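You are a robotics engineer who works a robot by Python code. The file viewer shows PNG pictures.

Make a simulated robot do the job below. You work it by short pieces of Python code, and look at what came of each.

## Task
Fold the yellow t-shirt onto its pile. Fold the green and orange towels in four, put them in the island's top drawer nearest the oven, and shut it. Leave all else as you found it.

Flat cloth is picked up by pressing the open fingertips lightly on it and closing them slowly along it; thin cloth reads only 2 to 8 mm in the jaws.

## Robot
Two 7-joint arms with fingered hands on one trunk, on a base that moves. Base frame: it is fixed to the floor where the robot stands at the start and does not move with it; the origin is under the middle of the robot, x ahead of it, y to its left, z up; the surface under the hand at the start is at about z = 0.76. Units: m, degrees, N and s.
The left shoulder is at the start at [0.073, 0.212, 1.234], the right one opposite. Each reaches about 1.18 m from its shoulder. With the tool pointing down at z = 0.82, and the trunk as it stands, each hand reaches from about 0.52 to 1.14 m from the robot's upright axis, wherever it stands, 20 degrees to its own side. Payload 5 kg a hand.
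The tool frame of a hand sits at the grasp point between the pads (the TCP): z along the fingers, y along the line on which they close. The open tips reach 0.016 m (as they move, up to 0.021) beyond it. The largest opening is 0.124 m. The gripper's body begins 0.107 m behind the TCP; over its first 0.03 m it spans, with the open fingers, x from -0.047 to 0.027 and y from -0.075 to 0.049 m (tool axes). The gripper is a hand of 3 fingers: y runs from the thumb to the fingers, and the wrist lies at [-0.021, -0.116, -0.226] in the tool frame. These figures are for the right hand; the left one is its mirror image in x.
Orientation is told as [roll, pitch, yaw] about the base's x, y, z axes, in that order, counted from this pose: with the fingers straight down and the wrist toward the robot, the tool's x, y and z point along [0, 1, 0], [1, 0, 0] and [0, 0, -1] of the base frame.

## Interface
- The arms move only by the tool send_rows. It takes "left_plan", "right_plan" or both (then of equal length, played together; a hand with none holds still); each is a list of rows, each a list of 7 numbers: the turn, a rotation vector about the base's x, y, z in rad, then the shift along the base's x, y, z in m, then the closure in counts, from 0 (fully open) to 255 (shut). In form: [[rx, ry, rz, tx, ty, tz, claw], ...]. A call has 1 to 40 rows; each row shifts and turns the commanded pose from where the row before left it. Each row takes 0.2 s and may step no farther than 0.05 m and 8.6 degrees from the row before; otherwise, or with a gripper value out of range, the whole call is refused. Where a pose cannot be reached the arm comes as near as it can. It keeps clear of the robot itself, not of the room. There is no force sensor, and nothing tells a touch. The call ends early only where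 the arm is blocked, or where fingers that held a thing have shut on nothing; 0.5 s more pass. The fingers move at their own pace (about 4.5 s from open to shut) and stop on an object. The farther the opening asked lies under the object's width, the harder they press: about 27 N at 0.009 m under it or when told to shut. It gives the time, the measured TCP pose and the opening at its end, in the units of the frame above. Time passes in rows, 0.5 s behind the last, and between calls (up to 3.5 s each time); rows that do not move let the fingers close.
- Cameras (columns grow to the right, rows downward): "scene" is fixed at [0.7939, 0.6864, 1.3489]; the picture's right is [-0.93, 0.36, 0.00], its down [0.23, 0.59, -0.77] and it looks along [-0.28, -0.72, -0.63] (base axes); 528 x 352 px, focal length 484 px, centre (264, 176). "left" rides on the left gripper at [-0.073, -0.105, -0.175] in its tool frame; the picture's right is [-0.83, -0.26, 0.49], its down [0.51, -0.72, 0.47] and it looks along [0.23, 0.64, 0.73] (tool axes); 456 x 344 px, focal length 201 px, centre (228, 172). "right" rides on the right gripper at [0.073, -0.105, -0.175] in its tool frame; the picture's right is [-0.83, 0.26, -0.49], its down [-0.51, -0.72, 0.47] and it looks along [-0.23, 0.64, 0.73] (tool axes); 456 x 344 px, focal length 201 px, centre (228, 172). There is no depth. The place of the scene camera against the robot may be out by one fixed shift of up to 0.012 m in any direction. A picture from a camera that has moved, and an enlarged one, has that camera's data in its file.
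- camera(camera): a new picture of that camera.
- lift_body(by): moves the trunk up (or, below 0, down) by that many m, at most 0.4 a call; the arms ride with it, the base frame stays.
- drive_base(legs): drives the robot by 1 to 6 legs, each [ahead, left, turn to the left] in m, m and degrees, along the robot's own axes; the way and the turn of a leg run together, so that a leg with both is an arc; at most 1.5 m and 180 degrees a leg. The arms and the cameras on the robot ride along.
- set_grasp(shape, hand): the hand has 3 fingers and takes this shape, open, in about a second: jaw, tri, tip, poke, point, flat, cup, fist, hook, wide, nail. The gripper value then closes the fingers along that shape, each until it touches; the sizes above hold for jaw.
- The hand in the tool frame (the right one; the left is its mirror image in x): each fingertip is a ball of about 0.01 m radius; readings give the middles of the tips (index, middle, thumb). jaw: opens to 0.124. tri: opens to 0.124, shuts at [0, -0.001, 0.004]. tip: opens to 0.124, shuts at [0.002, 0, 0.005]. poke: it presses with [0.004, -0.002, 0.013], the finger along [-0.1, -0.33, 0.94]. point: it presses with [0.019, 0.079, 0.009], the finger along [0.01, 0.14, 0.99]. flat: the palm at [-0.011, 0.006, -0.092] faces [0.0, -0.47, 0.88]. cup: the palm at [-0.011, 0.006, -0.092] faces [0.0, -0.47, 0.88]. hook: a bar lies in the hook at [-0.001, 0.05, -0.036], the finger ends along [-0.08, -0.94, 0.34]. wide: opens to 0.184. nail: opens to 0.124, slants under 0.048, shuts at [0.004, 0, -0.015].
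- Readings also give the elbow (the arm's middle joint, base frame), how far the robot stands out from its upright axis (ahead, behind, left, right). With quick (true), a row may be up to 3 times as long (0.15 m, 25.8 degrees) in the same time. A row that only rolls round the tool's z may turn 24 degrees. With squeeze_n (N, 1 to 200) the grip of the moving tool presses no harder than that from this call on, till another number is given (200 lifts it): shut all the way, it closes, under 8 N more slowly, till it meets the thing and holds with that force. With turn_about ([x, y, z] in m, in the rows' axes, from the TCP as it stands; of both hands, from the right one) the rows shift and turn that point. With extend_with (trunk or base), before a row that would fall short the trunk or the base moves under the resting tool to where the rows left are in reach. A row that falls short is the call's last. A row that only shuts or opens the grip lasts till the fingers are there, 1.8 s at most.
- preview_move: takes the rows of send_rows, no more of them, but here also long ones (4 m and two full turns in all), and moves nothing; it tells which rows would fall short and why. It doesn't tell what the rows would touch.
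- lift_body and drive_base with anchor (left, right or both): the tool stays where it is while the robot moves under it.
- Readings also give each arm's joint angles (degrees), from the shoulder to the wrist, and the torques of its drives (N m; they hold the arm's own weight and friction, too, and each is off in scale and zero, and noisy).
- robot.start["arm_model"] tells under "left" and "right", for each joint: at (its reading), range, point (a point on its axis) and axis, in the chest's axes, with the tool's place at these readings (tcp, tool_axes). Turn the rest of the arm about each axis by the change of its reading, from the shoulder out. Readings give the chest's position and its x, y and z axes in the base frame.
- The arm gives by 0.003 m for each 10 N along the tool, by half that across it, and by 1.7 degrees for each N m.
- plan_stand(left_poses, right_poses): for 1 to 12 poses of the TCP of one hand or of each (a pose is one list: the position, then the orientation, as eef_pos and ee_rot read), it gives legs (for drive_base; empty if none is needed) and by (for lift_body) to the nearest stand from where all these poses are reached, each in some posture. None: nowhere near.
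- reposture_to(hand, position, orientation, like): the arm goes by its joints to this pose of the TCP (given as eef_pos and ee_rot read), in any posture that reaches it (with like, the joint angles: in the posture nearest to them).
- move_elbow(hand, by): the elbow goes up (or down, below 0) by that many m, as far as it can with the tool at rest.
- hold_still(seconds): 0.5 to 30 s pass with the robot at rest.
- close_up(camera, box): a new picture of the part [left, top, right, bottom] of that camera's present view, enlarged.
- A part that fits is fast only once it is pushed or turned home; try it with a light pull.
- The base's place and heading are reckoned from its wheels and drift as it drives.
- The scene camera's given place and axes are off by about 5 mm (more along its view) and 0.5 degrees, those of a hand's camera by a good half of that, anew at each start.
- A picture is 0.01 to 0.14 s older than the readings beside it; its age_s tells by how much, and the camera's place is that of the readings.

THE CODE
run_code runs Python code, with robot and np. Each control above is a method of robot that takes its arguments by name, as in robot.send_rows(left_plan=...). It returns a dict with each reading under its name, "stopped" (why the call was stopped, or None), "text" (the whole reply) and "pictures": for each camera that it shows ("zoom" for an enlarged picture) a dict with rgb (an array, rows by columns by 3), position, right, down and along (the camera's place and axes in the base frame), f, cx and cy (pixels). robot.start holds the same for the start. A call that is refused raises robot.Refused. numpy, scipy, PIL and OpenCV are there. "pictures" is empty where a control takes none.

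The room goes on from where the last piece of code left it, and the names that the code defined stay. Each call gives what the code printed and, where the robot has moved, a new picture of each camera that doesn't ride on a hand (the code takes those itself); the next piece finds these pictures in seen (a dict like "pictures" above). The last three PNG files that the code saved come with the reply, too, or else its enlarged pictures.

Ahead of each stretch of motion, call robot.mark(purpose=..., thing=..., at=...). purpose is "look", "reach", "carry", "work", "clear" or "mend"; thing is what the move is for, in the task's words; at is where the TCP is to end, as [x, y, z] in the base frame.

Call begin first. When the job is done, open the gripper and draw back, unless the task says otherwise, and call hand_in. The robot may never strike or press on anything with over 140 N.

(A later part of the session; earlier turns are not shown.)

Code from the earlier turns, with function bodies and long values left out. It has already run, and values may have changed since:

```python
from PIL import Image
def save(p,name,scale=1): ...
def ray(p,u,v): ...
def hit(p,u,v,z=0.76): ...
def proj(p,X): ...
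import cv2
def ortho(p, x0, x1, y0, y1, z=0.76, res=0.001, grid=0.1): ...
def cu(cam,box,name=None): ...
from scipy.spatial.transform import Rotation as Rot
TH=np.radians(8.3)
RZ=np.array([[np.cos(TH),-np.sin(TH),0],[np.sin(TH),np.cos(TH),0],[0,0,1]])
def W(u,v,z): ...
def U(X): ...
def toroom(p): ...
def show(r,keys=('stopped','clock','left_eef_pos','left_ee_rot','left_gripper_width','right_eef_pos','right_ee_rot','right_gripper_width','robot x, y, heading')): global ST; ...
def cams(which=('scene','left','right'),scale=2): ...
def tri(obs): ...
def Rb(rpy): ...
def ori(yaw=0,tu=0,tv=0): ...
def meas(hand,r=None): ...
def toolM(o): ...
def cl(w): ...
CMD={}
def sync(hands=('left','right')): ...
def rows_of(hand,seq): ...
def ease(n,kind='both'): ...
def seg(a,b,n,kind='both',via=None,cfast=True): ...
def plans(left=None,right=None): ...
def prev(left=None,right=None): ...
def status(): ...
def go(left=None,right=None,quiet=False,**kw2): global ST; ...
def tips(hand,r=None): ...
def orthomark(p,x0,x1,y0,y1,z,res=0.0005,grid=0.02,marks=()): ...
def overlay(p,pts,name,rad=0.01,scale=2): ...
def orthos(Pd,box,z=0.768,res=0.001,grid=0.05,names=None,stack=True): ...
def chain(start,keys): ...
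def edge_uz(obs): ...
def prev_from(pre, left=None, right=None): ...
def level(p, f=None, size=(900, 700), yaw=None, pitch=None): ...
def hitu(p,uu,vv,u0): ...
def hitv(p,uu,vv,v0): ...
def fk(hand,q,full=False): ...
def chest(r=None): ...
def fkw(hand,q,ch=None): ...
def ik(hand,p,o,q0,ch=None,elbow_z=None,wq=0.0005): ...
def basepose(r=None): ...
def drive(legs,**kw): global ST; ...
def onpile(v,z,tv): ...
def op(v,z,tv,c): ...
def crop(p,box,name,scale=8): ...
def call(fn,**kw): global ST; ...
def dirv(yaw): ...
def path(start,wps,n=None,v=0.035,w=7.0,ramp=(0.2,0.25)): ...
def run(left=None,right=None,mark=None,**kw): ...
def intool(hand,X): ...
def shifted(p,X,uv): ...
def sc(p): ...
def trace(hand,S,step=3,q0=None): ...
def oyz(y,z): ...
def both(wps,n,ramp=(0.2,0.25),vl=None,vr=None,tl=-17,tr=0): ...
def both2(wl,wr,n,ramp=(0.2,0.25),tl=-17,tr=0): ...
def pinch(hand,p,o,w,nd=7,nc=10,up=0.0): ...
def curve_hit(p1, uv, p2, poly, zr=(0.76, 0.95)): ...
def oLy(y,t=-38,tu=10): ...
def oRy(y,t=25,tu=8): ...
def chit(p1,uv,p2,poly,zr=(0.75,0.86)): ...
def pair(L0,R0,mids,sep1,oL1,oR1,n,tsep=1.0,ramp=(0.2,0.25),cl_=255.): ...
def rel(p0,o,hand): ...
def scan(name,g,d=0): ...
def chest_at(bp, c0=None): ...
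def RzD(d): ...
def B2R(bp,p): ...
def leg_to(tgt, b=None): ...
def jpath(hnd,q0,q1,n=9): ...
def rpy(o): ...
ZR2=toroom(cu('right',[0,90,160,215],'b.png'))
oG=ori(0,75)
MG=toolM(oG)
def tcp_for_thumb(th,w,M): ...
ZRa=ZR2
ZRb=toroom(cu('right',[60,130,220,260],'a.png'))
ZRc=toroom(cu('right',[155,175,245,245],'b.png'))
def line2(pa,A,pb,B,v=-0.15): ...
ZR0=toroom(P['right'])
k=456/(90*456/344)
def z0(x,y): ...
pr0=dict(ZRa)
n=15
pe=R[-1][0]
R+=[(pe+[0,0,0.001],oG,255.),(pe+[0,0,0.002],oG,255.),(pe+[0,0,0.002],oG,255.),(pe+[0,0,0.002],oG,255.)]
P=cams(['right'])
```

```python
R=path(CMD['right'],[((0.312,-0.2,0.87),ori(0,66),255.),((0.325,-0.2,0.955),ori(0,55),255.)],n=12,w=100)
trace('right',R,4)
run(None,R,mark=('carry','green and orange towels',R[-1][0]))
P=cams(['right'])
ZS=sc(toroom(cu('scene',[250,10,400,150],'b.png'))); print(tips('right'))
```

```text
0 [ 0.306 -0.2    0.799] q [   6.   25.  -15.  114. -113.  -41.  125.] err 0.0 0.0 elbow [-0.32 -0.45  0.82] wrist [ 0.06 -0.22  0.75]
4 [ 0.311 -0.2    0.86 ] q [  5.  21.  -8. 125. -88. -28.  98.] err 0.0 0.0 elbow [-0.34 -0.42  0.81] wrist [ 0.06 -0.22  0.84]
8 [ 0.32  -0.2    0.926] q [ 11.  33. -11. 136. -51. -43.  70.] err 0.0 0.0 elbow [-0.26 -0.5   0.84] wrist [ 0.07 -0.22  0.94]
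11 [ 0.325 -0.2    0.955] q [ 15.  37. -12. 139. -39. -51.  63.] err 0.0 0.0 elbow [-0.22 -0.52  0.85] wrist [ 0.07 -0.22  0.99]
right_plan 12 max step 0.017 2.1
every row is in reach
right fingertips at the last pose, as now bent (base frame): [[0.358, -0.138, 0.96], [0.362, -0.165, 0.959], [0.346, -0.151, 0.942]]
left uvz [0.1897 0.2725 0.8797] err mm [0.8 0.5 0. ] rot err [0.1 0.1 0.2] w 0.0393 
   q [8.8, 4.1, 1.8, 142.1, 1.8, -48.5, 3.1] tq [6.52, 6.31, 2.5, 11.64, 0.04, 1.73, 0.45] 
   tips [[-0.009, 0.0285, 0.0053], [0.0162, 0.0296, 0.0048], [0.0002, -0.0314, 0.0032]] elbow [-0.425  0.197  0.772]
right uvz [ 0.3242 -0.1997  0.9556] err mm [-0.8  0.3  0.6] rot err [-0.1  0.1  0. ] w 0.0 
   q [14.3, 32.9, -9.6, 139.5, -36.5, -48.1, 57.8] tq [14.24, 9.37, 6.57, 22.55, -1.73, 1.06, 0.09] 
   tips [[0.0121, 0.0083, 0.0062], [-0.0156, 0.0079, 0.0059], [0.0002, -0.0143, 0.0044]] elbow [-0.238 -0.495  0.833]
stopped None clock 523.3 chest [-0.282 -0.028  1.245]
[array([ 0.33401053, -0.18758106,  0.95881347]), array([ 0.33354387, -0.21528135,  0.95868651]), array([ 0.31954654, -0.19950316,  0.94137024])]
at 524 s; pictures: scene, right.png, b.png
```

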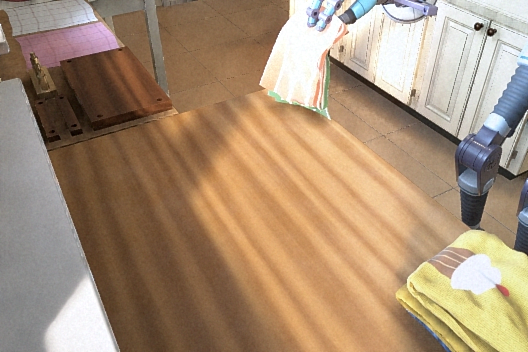

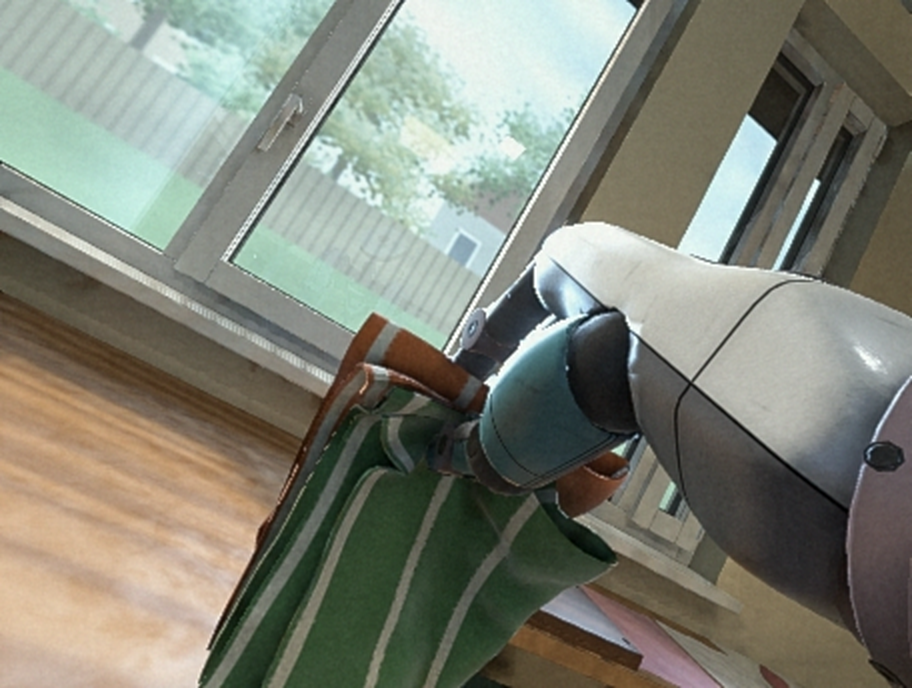

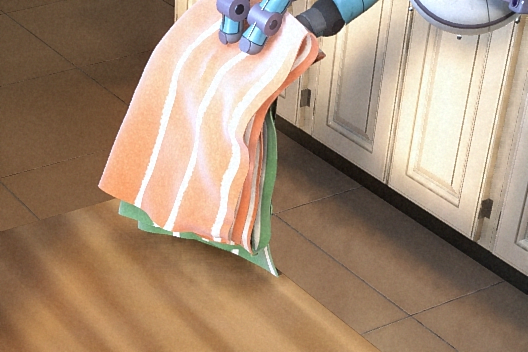

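```python
G0=toroom(cu('right',[160,145,320,290],'a.png'))
bp=basepose(); pTR=B2R(bp,[0.53,-0.21,0.835]); oTR=RzD(bp[2])*ori(0,40); print(pTR)
R=path(CMD['right'],[((0.275,-0.19,0.93),RzD(3)*ori(0,57),255.),((0.24,-0.17,0.885),RzD(7)*ori(0,50),255.),(pTR,oTR,255.)],n=13,w=100)
trace('right',R,2)
ok=run(None,R,mark=('carry','green and orange towels',pTR))
if ok:
    r=call('move_elbow',hand='right',by=-0.13); status(); print(r['stands out'])
P=cams(['right'])
G1=toroom(cu('right',[160,145,320,290],'b.png'))
```

```text
[ 0.22439909 -0.14822241  0.835     ]
0 [ 0.319 -0.199  0.953] q [ 13.  33.  -9. 140. -37. -47.  58.] err 0.0 0.0 elbow [-0.25 -0.49  0.83] wrist [ 0.07 -0.22  0.99]
2 [ 0.295 -0.195  0.943] q [  9.  32.  -9. 141. -42. -43.  61.] err 0.0 0.0 elbow [-0.28 -0.49  0.84] wrist [ 0.04 -0.22  0.97]
4 [ 0.269 -0.188  0.925] q [  4.  30.  -8. 141. -45. -39.  63.] err 0.0 0.0 elbow [-0.32 -0.49  0.84] wrist [ 0.02 -0.22  0.95]
6 [ 0.249 -0.177  0.901] q [  2.  32. -10. 142. -44. -40.  62.] err 0.0 0.0 elbow [-0.33 -0.5   0.85] wrist [ 0.   -0.22  0.95]
8 [ 0.235 -0.165  0.874] q [  1.  34. -12. 142. -40. -42.  61.] err 0.0 0.0 elbow [-0.32 -0.51  0.86] wrist [-0.   -0.22  0.94]
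10 [ 0.227 -0.154  0.848] q [  2.  36. -15. 141. -35. -45.  58.] err 0.0 0.0 elbow [-0.31 -0.53  0.86] wrist [-0.   -0.21  0.94]
12 [ 0.224 -0.148  0.835] q [  3.  37. -16. 141. -32. -46.  57.] err 0.0 0.0 elbow [-0.3  -0.53  0.87] wrist [-0.   -0.21  0.93]
right_plan 13 max step 0.016 3.0
every row is in reach
right fingertips at the last pose, as now bent (base frame): [[0.249, -0.1, 0.836], [0.258, -0.126, 0.836], [0.236, -0.116, 0.823]]
left uvz [0.1895 0.2725 0.8797] err mm [0.6 0.5 0. ] rot err [-0.   0.1  0.1] w 0.0393 
   q [8.8, 4.1, 1.8, 142.1, 1.8, -48.5, 3.1] tq [6.38, 6.25, 2.47, 11.93, 0.04, 1.82, 0.46] 
   tips [[-0.009, 0.0285, 0.0053], [0.0162, 0.0296, 0.0048], [0.0002, -0.0314, 0.0032]] elbow [-0.425  0.197  0.772]
right uvz [ 0.2239 -0.1483  0.8359] err mm [-0.5 -0.1  0.9] rot err [-0.1 -0.1 -0.2] w 0.0 
   q [3.4, 36.3, -16.3, 141.0, -32.7, -46.4, 57.0] tq [6.34, 9.2, 5.16, 24.03, -1.26, 1.01, 0.18] 
   tips [[0.0117, 0.0082, 0.0052], [-0.0156, 0.0079, 0.0059], [0.0002, -0.0143, 0.0044]] elbow [-0.303 -0.528  0.864]
stopped None clock 528.9 chest [-0.282 -0.028  1.245]
left uvz [0.1894 0.2729 0.8794] err mm [ 0.4  0.9 -0.3] rot err [-0.   0.1  0.2] w 0.0393 
   q [8.8, 4.1, 1.8, 142.1, 1.8, -48.4, 3.1] tq [7.34, 5.98, 2.45, 12.2, 0.09, 1.67, 0.49] 
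   tips [[-0.009, 0.0285, 0.0053], [0.0162, 0.0296, 0.0048], [0.0002, -0.0314, 0.0032]] elbow [-0.425  0.197  0.773]
right uvz [ 0.2239 -0.1478  0.8362] err mm [-0.5  0.5  1.2] rot err [ 0.  -0.1 -0.1] w 0.0 
   q [-1.2, 4.8, 0.7, 140.9, -1.3, -35.2, 5.9] tq [3.23, 0.88, 0.66, 25.88, 0.05, 1.68, 0.17] 
   tips [[0.0117, 0.0082, 0.0052], [-0.0156, 0.0079, 0.0059], [0.0002, -0.0143, 0.0044]] elbow [-0.414 -0.309  0.801]
stopped None clock 530.8 chest [-0.282 -0.028  1.246]
[0.62, 0.26, 0.32, 0.32]
at 531 s; pictures: scene, a.png, right.png, b.png
```

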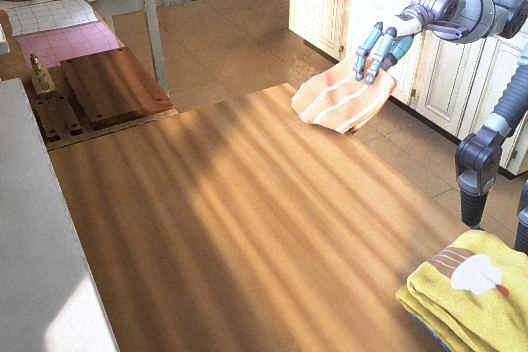

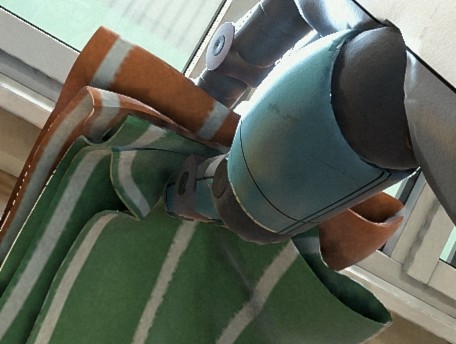

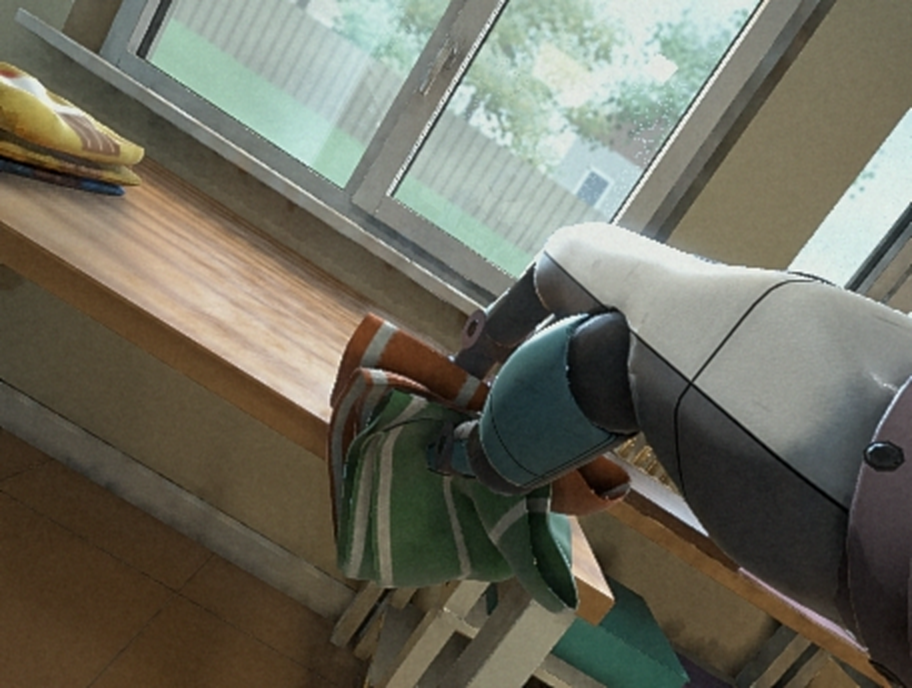

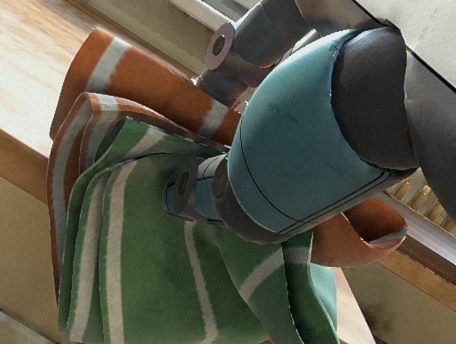

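```python
def legs_via(pts):
    b=basepose(); out=[]
    for t in pts: out.append(leg_to(t,b)); b=t
    return out
lg=legs_via([(-0.425,-0.05,16),(-0.42,-0.04,125)]); print(np.round(lg,3))
robot.mark(purpose='carry',thing='green and orange towels',at=[float(x) for x in W(*B2R((-0.42,-0.04,125),[0.53,-0.21,0.835]))])
drive(lg); print(ST['right_fingertips'],ST['clock'])
P=cams(['left','right']); PA=P
for c in('left','right'): Image.fromarray(level(toroom(P[c]),f=380,size=(1000,800))['rgb']).save(c+'.png')
```

```text
[[-9.20e-02  6.00e-03  5.80e+00]
 [ 1.30e-02 -2.00e-03  1.09e+02]]
base [-4.190e-01 -4.000e-02  1.217e+02] stands out [0.62, 0.26, 0.32, 0.32]
[[0.0117, 0.0082, 0.0052], [-0.0156, 0.0079, 0.0059], [0.0014, -0.0151, 0.0053]] 536.6
at 537 s; pictures: scene, left.png, right.png
```

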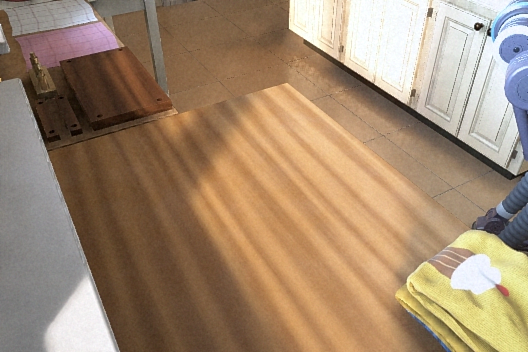

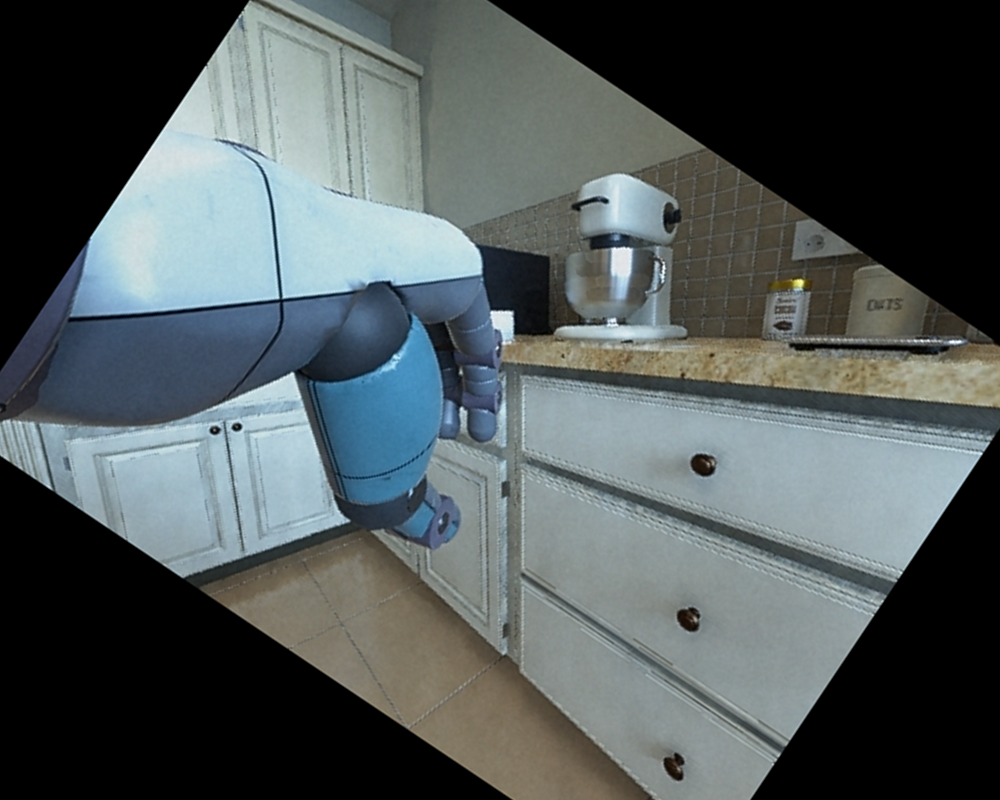

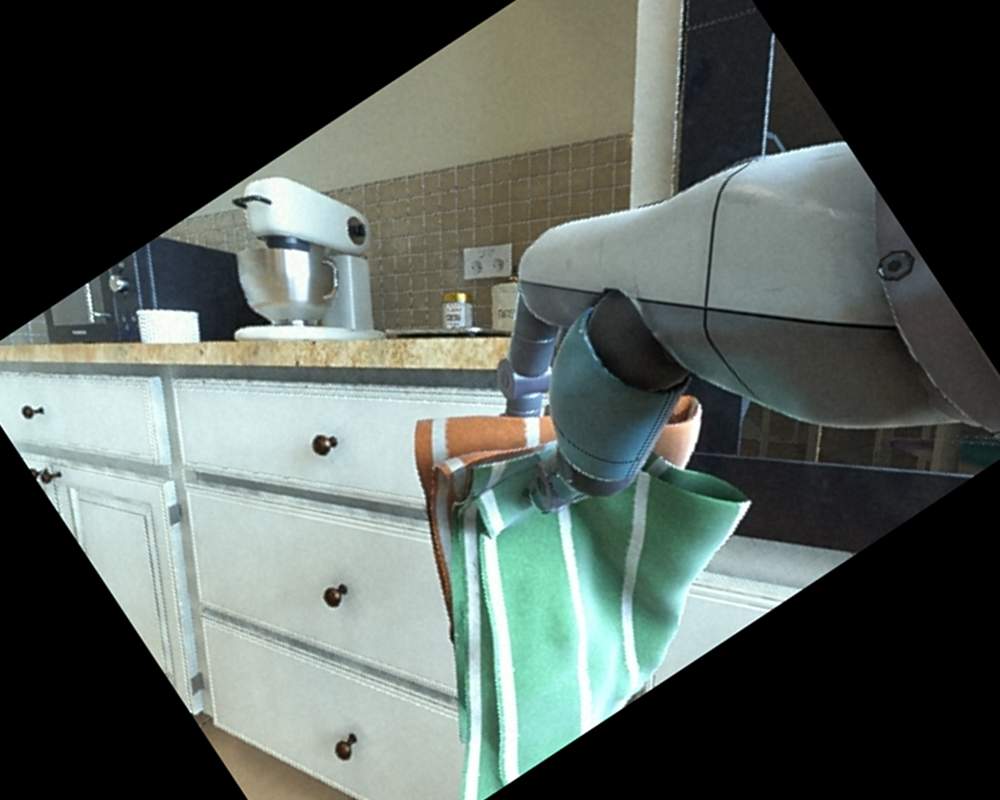

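```python
LL=level(toroom(P['left']),f=380,size=(1000,800)); LR=level(toroom(P['right']),f=380,size=(1000,800))
for a,b in [((703,465),(323,445)),((688,619),(335,596)),((673,767),(345,748)),((505,489),(174,514))]:
    print(tri([(LL,*a),(LR,*b)]))
for uv in [(200,588),(350,535),(405,725),(500,658)]: print(uv,hit(LL,*uv,0.0).round(3))
for uv in [(185,577),(350,523)]: print(uv,hit(LL,*uv,0.1).round(3))
zs=sc(toroom(seen['scene']))
for uv in [(512,178),(415,114),(303,44)]: print('island toe',hit(zs,*uv,0.0).round(3))
for uv in [(514,174),(415,107),(290,28)]: print('island door bottom',hit(zs,*uv,0.1).round(3))
cu('scene',[440,90,528,220],'a.png')
```

```text
(array([-0.90017813,  0.75051137,  0.76330665]), [[-1.2, 6.0], [0.9, -5.7]])
(array([-0.89949767,  0.75349366,  0.52052928]), [[-0.8, 6.5], [1.3, -6.3]])
(array([-0.89793224,  0.75099796,  0.24828711]), [[-0.5, 7.7], [1.5, -7.8]])
(array([-1.33476476,  0.8019173 ,  0.57302159]), [[-1.2, 4.8], [1.8, -5.9]])
(200, 588) [-2.438  0.294  0.   ]
(350, 535) [-2.414  0.854  0.   ]
(405, 725) [-1.455  0.581  0.   ]
(500, 658) [-1.43   0.882 -0.   ]
(185, 577) [-2.369  0.255  0.1  ]
(350, 523) [-2.338  0.829  0.1  ]
island toe [-0.843 -0.324  0.   ]
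island toe [-0.838 -0.923  0.   ]
island toe [-0.796 -1.928  0.   ]
island door bottom [-0.742 -0.271  0.1  ]
island door bottom [-0.754 -0.861  0.1  ]
island door bottom [-0.729 -1.989  0.1  ]
at 538 s; pictures: a.png
```

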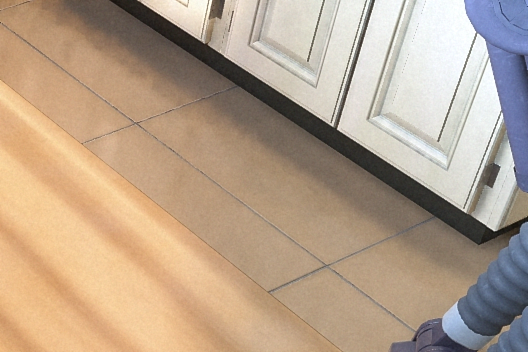

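```python
lg=legs_via([(-0.42,0.05,152),(-0.52,0.22,190)]); print(np.round(lg,3))
robot.mark(purpose='carry',thing='green and orange towels',at=[float(x) for x in W(*B2R((-0.52,0.22,190),[0.53,-0.21,0.835]))])
drive(lg); print(ST['right_fingertips'],ST['clock'])
P=cams(['left','right']); PB=P
LL=level(toroom(P['left']),f=380,size=(1000,800)); LR=level(toroom(P['right']),f=380,size=(1000,800))
Image.fromarray(LL['rgb']).save('left.png'); Image.fromarray(LR['rgb']).save('right.png')
```

```text
[[ 0.063 -0.066 30.3  ]
 [ 0.128 -0.155 38.   ]]
base [  -0.525    0.214 -170.4  ] stands out [0.62, 0.26, 0.32, 0.32]
[[0.0117, 0.0082, 0.0052], [-0.0156, 0.0079, 0.0059], [0.0014, -0.0151, 0.0053]] 553.6
at 554 s; pictures: scene, left.png, right.png
```

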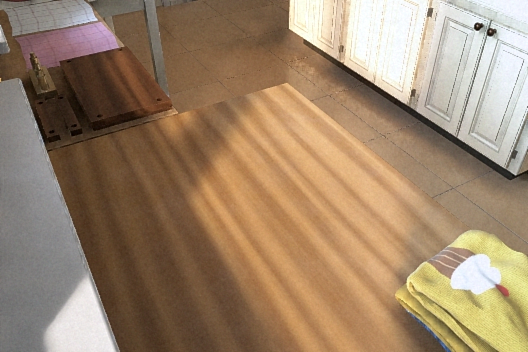

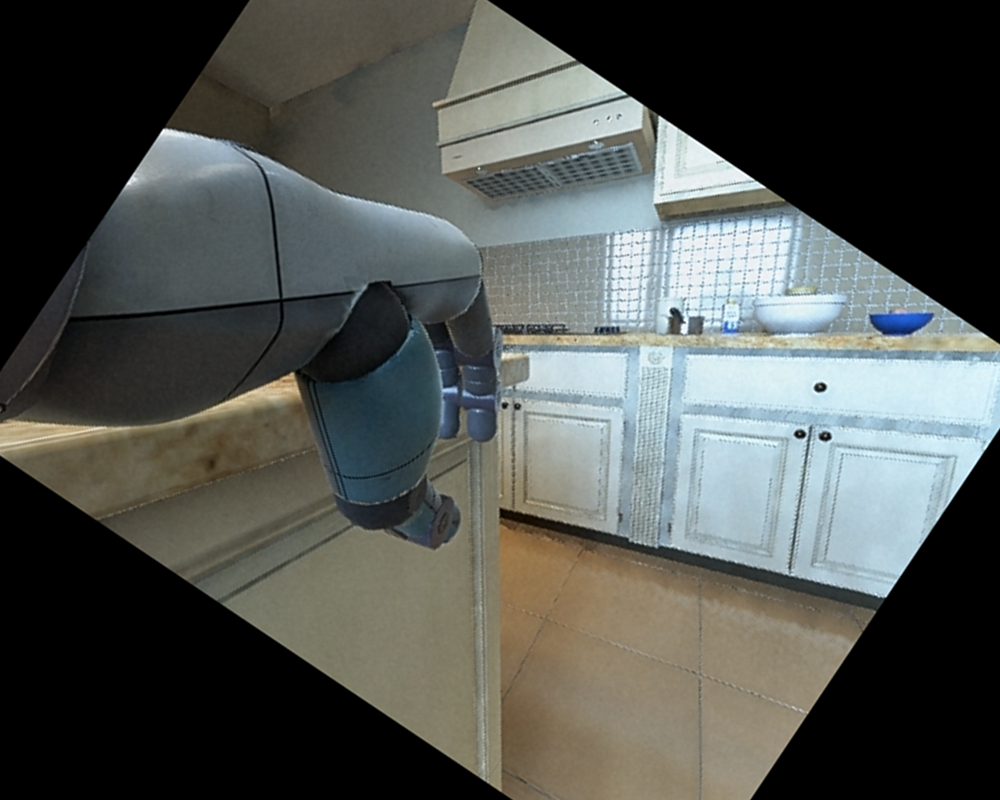

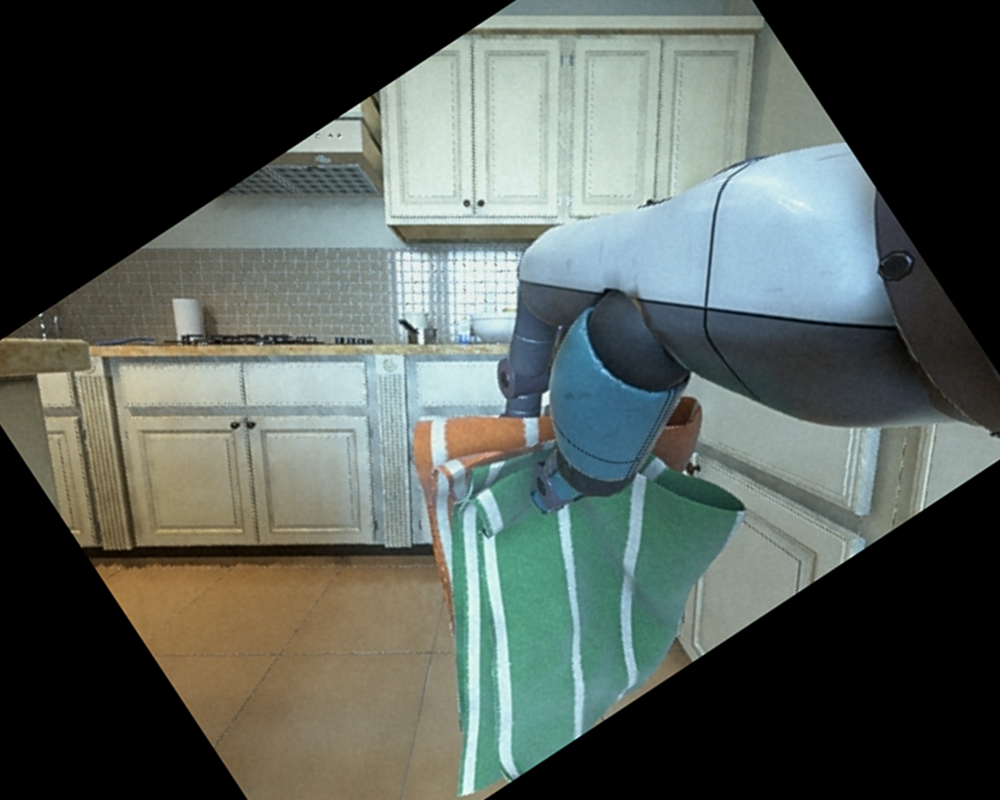

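```python
print(LL['position'],LR['position'])
print('counter corner top',tri([(LL,528,355),(LR,88,341)]))
print('counter corner bottom',tri([(LL,528,381),(LR,88,370)]))
print('body corner',tri([(LL,499,388),(LR,37,375)]))
print('rosette',tri([(LL,657,358),(LR,391,365)]))
print('knob',tri([(LL,517,406),(LR,251,425)]))
print('pilaster bottom',tri([(LL,645,545),(LR,397,546)]))
for uv in [(100,563),(430,563)]: print('toe',hit(LR,*uv,0).round(3))
for uv in [(510,522),(700,570),(880,608)]: print('toe',hit(LL,*uv,0).round(3))
print('tile lines',[hit(LL,*uv,0).round(3) for uv in [(585,550),(505,695),(700,580),(700,790)]])
print('tile lines',[hit(LR,*uv,0).round(3) for uv in [(170,655),(450,652),(335,570),(220,745)]])
print('counter edge',[hit(LL,*uv,0.88).round(3) for uv in [(100,518),(300,455)]])
print('oven side', [hitv(LR,*uv,0.785).round(3) for uv in [(862,545),(868,430),(690,462)]])
```

```text
[-0.87756663  0.01402913  0.9533    ] [-0.87991537  0.2902615   0.903     ]
counter corner top (array([-1.36436789, -0.1552587 ,  0.91248265]), [[-0.9, 5.4], [0.5, -6.2]])
counter corner bottom (array([-1.35574691, -0.15189732,  0.87880874]), [[-1.0, 5.1], [0.9, -5.9]])
body corner (array([-1.33363049, -0.18438325,  0.87275777]), [[-0.8, 3.4], [1.0, -4.2]])
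rosette (array([-2.33023061, -0.00888739,  0.83829208]), [[-0.7, 4.7], [0.1, -4.5]])
knob (array([-2.36788452, -0.54936688,  0.61289211]), [[-0.5, 4.5], [0.4, -5.1]])
pilaster bottom (array([-2.26451523e+00, -5.57463383e-04,  1.52589324e-01]), [[-0.5, 4.9], [0.4, -4.9]])
toe [-2.458 -1.257 -0.   ]
toe [-2.357  0.109  0.   ]
toe [-2.525 -0.639  0.   ]
toe [-2.466  0.21   0.   ]
toe [-2.474  0.769  0.   ]
tile lines [array([-2.425, -0.244,  0.   ]), array([-1.663, -0.309,  0.   ]), array([-2.396,  0.205, -0.   ]), array([-1.629,  0.15 ,  0.   ])]
tile lines [array([-1.938, -0.599,  0.   ]), array([-1.888,  0.217,  0.   ]), array([-2.335, -0.267,  0.   ]), array([-1.662, -0.289,  0.   ])]
counter edge [array([-0.943, -0.186,  0.88 ]), array([-1.029, -0.181,  0.88 ])]
oven side [array([-1.297,  0.785,  0.648]), array([-1.31 ,  0.785,  0.795]), array([-1.682,  0.785,  0.634])]
at 554 s; pictures: none, as the robot has not moved
```

```python
def set_TH(deg):
    global TH,RZ
    TH=np.radians(deg); RZ=Rot.from_euler('z',TH).as_matrix(); sync()
print(TH,RZ)
set_TH(4.8); print(basepose())
a=ortho(toroom(P['left']),-2.7,-1.0,-1.4,1.1,z=0.0,res=0.003,grid=0.25); b=ortho(toroom(P['right']),-2.7,-1.0,-1.4,1.1,z=0.0,res=0.003,grid=0.25)
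Image.fromarray(a).save('a.png'); Image.fromarray(b).save('b.png')
LL=level(toroom(P['left']),f=380,size=(1000,800)); LR=level(toroom(P['right']),f=380,size=(1000,800))
print('counter corner top',tri([(LL,528,355),(LR,88,341)]))
print('body corner',tri([(LL,499,388),(LR,37,375)]))
print('rosette',tri([(LL,657,358),(LR,391,365)]))
print('knob',tri([(LL,517,406),(LR,251,425)]))
print('counter edge',[hit(LL,*uv,0.875).round(3) for uv in [(100,518),(300,455),(528,381)]])
```

```text
0.14486232791552936 [[ 0.98952579 -0.1443562   0.        ]
 [ 0.1443562   0.98952579  0.        ]
 [ 0.          0.          1.        ]]
[  -0.53660797    0.18133818 -166.9       ]
counter corner top (array([-1.35234475, -0.23826178,  0.91248265]), [[-0.9, 5.4], [0.5, -6.2]])
body corner (array([-1.31988667, -0.26545554,  0.87275777]), [[-0.8, 3.4], [1.0, -4.2]])
rosette (array([-2.3253417 , -0.15112799,  0.83829208]), [[-0.7, 4.7], [0.1, -4.5]])
knob (array([-2.32992989, -0.69289809,  0.61289211]), [[-0.5, 4.5], [0.4, -5.1]])
counter edge [array([-0.934, -0.258,  0.875]), array([-1.026, -0.257,  0.875]), array([-1.418, -0.264,  0.875])]
at 554 s; pictures: a.png, b.png
```

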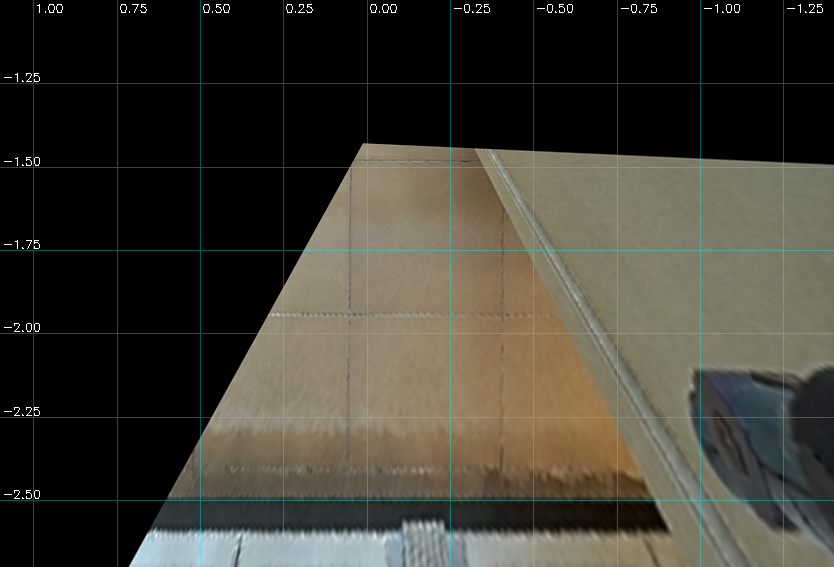

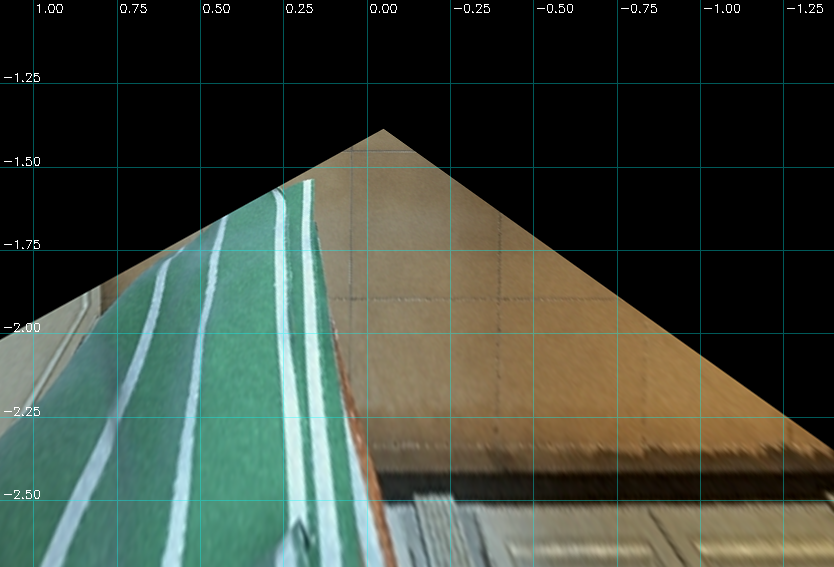

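```python
FOOT=np.array([(0.62,0.18),(0.62,0.24),(0.5,0.27),(0.3,0.30),(0.1,0.32),(-0.1,0.32),(-0.17,0.26),(-0.26,0.15),(-0.26,-0.15),(-0.17,-0.26),(-0.1,-0.32),(0.1,-0.32),(0.3,-0.30),(0.52,-0.32),(0.59,-0.29),(0.59,-0.13)])
def clear(b):
    F=np.array([B2R(b,[x,y,0])[:2] for x,y in FOOT])
    dx=np.maximum(np.maximum(-1.365-F[:,0],F[:,0]+0.73),0); dy=np.maximum(F[:,1]+0.25,0)
    return np.hypot(dx,dy).min(),(0.72-F[:,1]).min(),(F[:,0]+2.33).min()
def arc(b,lg,n=12):
    out=[]
    for t in np.linspace(0,1,n+1)[1:]:
        a=np.radians(lg[2]*t); d=np.array(lg[:2])*t
        if abs(a)>1e-4: d=np.array([[np.sin(a),-(1-np.cos(a))],[1-np.cos(a),np.sin(a)]])/a@d
        p=B2R(b,[d[0],d[1],0]); out.append((p[0],p[1],b[2]+lg[2]*t))
    return out
b0=basepose(); b0[2]%=360
pts=[(-0.80,0.235,180),(-1.33,0.245,187),(-1.60,0.22,228),(-1.80,0.12,273)]
b=b0
for t in pts:
    lg=leg_to(t,b); C=np.array([clear(x) for x in arc(b,lg)]); print(np.round(lg,3),C.min(0).round(3),C[:,0].round(2)); b=t
ch=chest_at(pts[-1])
for nm,o in (('yh',oyz([0,-1,0],[1,0,0])),('yv',oyz([0.2,0,1],[1,0,-0.2])),('y45',oyz([0.1,-0.7,0.7],[1,-0.1,-0.1]))):
    q=[9,4,2,142,2,-48,3]
    for p in ([-1.42,-0.57,0.775],[-1.355,-0.57,0.775],[-1.55,-0.57,0.775],[-1.72,-0.57,0.775]):
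        q,e,er,pp=ik('left',np.array(p),o,q,ch); print(nm,p,q.round(0),round(e,4),'elbow',pp[3].round(2),'wrist',pp[5].round(2))
```

```text
[  0.256  -0.084 -13.1  ] [0.065 0.165 0.91 ] [0.07 0.08 0.09 0.1  0.11 0.12 0.13 0.13 0.14 0.15 0.16 0.16]
[ 0.529 -0.042  7.   ] [0.167 0.144 0.379] [0.17 0.17 0.17 0.17 0.17 0.17 0.17 0.17 0.17 0.17 0.17 0.17]
[ 0.256 -0.105 41.   ] [0.17  0.127 0.12 ] [0.17 0.17 0.18 0.18 0.18 0.18 0.18 0.19 0.19 0.19 0.19 0.19]
[ 0.165 -0.159 45.   ] [0.139 0.205 0.118] [0.2  0.2  0.19 0.19 0.18 0.17 0.17 0.16 0.16 0.15 0.15 0.14]
yh [-1.42, -0.57, 0.775] [ 35.  11. -22.  94. -75. -73.  -8.] 0.0 elbow [-1.5  -0.03  0.77] wrist [-1.65 -0.45  0.8 ]
yh [-1.355, -0.57, 0.775] [ 34.  15. -18.  95. -71. -69.  -7.] 0.0 elbow [-1.47 -0.03  0.78] wrist [-1.58 -0.45  0.8 ]
yh [-1.55, -0.57, 0.775] [ 37.   1. -29.  90. -82. -79.  -8.] 0.0 elbow [-1.58 -0.06  0.77] wrist [-1.78 -0.45  0.8 ]
yh [-1.72, -0.57, 0.775] [ 42. -12. -36.  77. -90. -88.  -5.] 0.0 elbow [-1.69 -0.09  0.79] wrist [-1.95 -0.45  0.8 ]
yv [-1.42, -0.57, 0.775] [  49.   10.  -32.   66.  -95. -114.   89.] 0.0001 elbow [-1.51 -0.14  0.81] wrist [-1.66 -0.55  0.71]
yv [-1.355, -0.57, 0.775] [  49.   14.  -30.   67.  -92. -110.   91.] 0.0 elbow [-1.48 -0.14  0.81] wrist [-1.6  -0.55  0.71]
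yv [-1.55, -0.57, 0.775] [  49.   -4.  -28.   60. -108. -115.   88.] 0.0 elbow [-1.62 -0.15  0.81] wrist [-1.79 -0.55  0.71]
yv [-1.72, -0.57, 0.775] [  50.  -23.  -16.   47. -126. -115.   92.] 0.0107 elbow [-1.77 -0.15  0.85] wrist [-1.95 -0.53  0.71]
y45 [-1.42, -0.57, 0.775] [ 37.  16. -30.  86. -93. -84.  48.] 0.0001 elbow [-1.47 -0.05  0.78] wrist [-1.64 -0.45  0.73]
y45 [-1.355, -0.57, 0.775] [ 37.  20. -27.  87. -90. -81.  50.] 0.0 elbow [-1.43 -0.04  0.79] wrist [-1.58 -0.45  0.73]
y45 [-1.55, -0.57, 0.775] [ 40.   6. -35.  82. -99. -89.  44.] 0.0 elbow [-1.55 -0.07  0.78] wrist [-1.77 -0.45  0.73]
y45 [-1.72, -0.57, 0.775] [  44.   -8.  -41.   68. -105.  -97.   44.] 0.0 elbow [-1.67 -0.11  0.79] wrist [-1.94 -0.45  0.73]
at 554 s; pictures: none, as the robot has not moved
```

```python
def legs_via(pts):
    b=basepose(); out=[]
    for t in pts:
        b=np.array(b,float); b[2]=t[2]+((b[2]-t[2]+180)%360-180)
        out.append(leg_to(t,b)); b=t
    return out
lg=legs_via([(-0.80,0.235,180),(-1.33,0.245,187),(-1.58,0.22,232)]); print(np.round(lg,3))
robot.mark(purpose='carry',thing='green and orange towels',at=[float(x) for x in W(*B2R((-1.58,0.22,232),[0.53,-0.21,0.835]))])
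drive(lg); print(ST['right_fingertips'],ST['clock'])
def look(names=('left','right')):
    global P,LL,LR
    P=cams(names)
    if 'left' in names: LL=level(toroom(P['left']),f=380,size=(1000,800)); Image.fromarray(LL['rgb']).save('left.png')
    if 'right' in names: LR=level(toroom(P['right']),f=380,size=(1000,800)); Image.fromarray(LR['rgb']).save('right.png')
look(); PC=P
```

```text
[[ 2.56e-01 -8.40e-02 -1.31e+01]
 [ 5.29e-01 -4.20e-02  7.00e+00]
 [ 2.36e-01 -1.04e-01  4.50e+01]]
base [  -1.559    0.217 -128.4  ] stands out [0.62, 0.26, 0.32, 0.32]
[[0.0117, 0.0082, 0.0052], [-0.0156, 0.0079, 0.0059], [0.0014, -0.0151, 0.0053]] 582.0
at 583 s; pictures: scene, left.png, right.png
```

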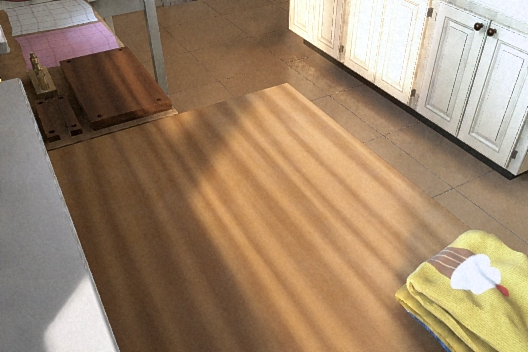

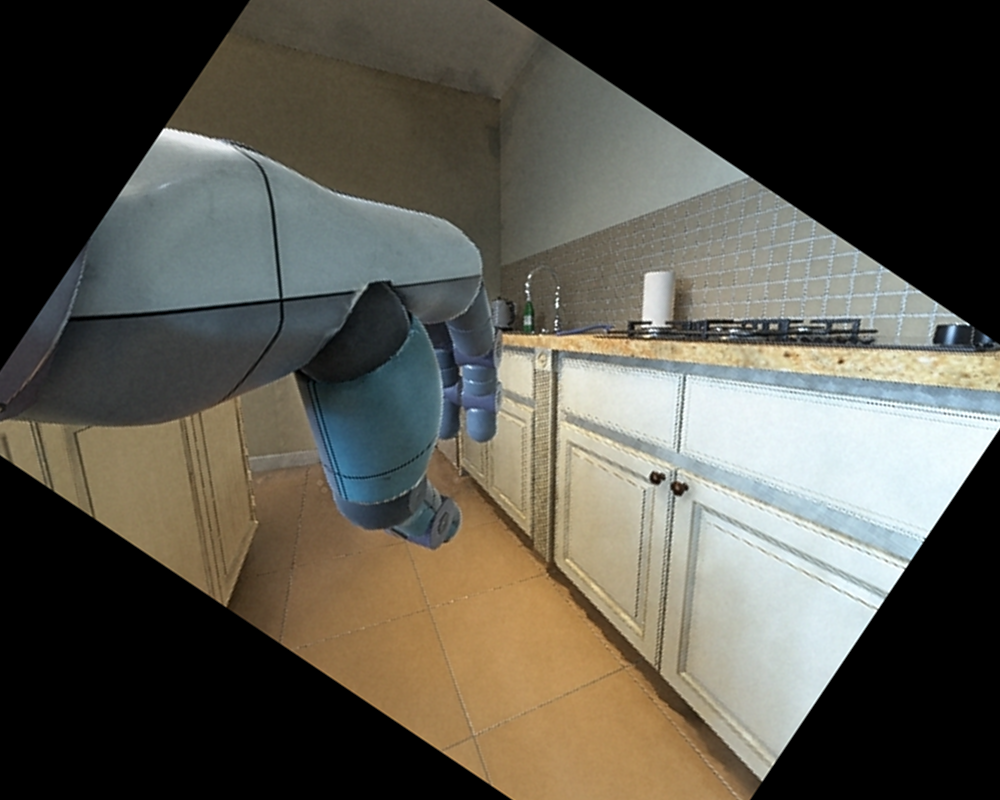

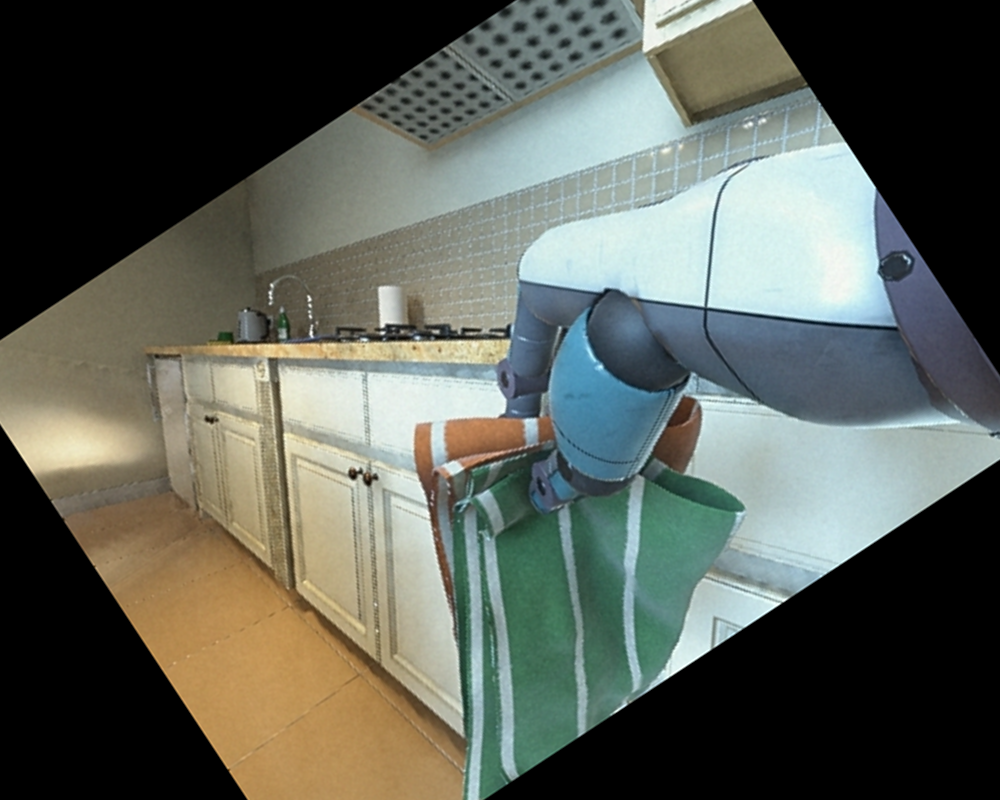

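```python
cu('scene',[420,0,528,72],'a.png')
z=toroom(cu('left',[0,200,230,344]));Image.fromarray(level(z,f=700,size=(1000,700))['rgb']).save('b.png')
save(P['left'],'c.png',2)
```

```text
at 583 s; pictures: a.png, b.png, c.png
```

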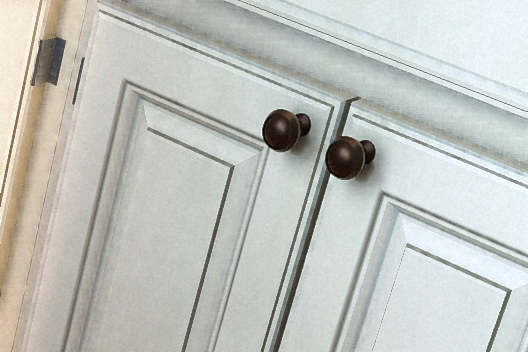

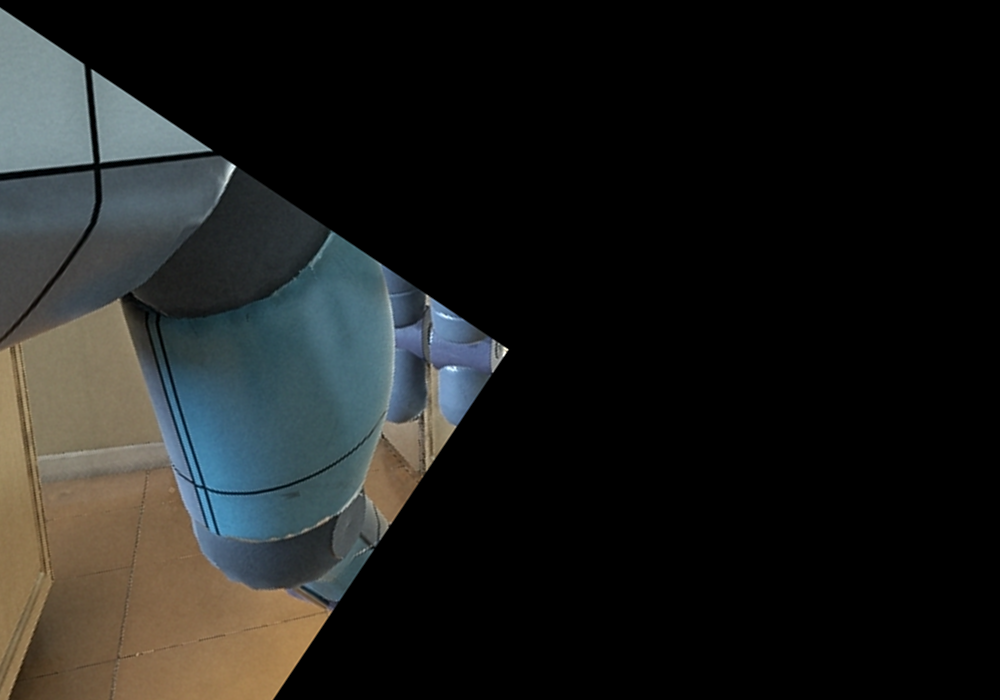

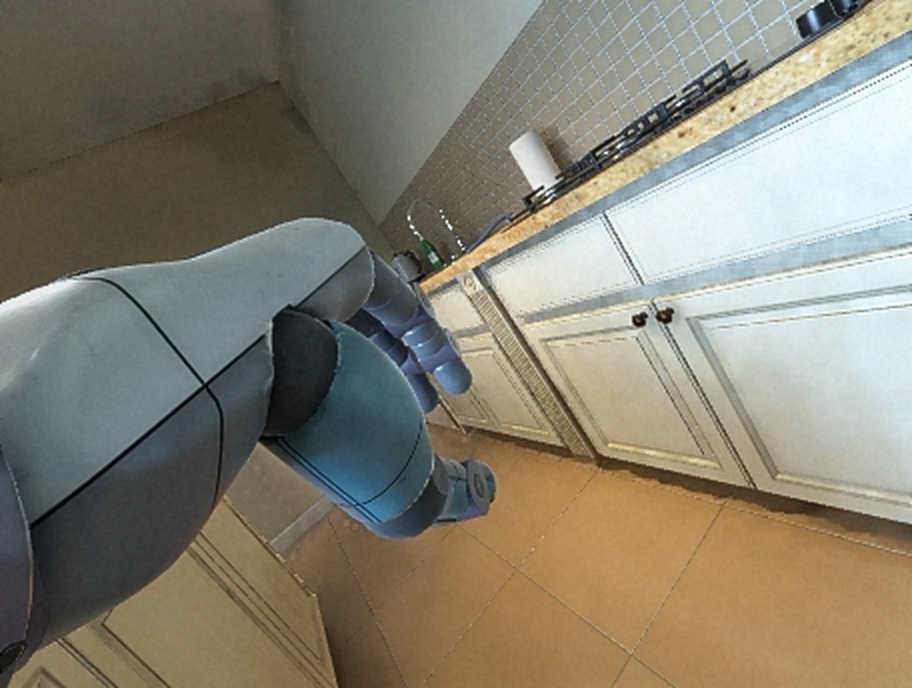

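```python
def vplane(p,u0,v0,v1,z0,z1,res=0.002,flip=False):
    vs=np.arange(v0,v1,res); zs_=np.arange(z1,z0,-res)
    if flip: vs=vs[::-1]
    Z,V=np.meshgrid(zs_,vs,indexing='ij'); D=np.stack([np.full_like(Z,u0),V,Z],-1)-np.array(p['position'])
    a=D@np.array(p['along']); a=np.where(a>1e-3,a,np.nan)
    x=np.nan_to_num(p['cx']+p['f']*(D@np.array(p['right']))/a,nan=-10); y=np.nan_to_num(p['cy']+p['f']*(D@np.array(p['down']))/a,nan=-10)
    return cv2.remap(np.ascontiguousarray(p['rgb']),(x-0.5).astype(np.float32),(y-0.5).astype(np.float32),cv2.INTER_CUBIC)
Image.fromarray(vplane(toroom(P['left']),-1.33,-2.2,-0.2,0,1.0,flip=True)).save('a.png')
Image.fromarray(ortho(toroom(P['left']),-2.6,-1.2,-2.3,-0.1,z=0.0,res=0.003,grid=0.25)).save('b.png')
def wsc(p):
    q=dict(p); Rw=RzD(-8.3).as_matrix()
    for k in('position','right','down','along'): q[k]=Rw@np.array(p[k])
    return sc(q)
zw=wsc(cu('scene',[380,0,528,200]))
Image.fromarray(vplane(zw,-0.745,-1.0,-0.2,0.0,0.9,res=0.0012)).save('c.png')
```

```text
at 583 s; pictures: a.png, b.png, c.png
```

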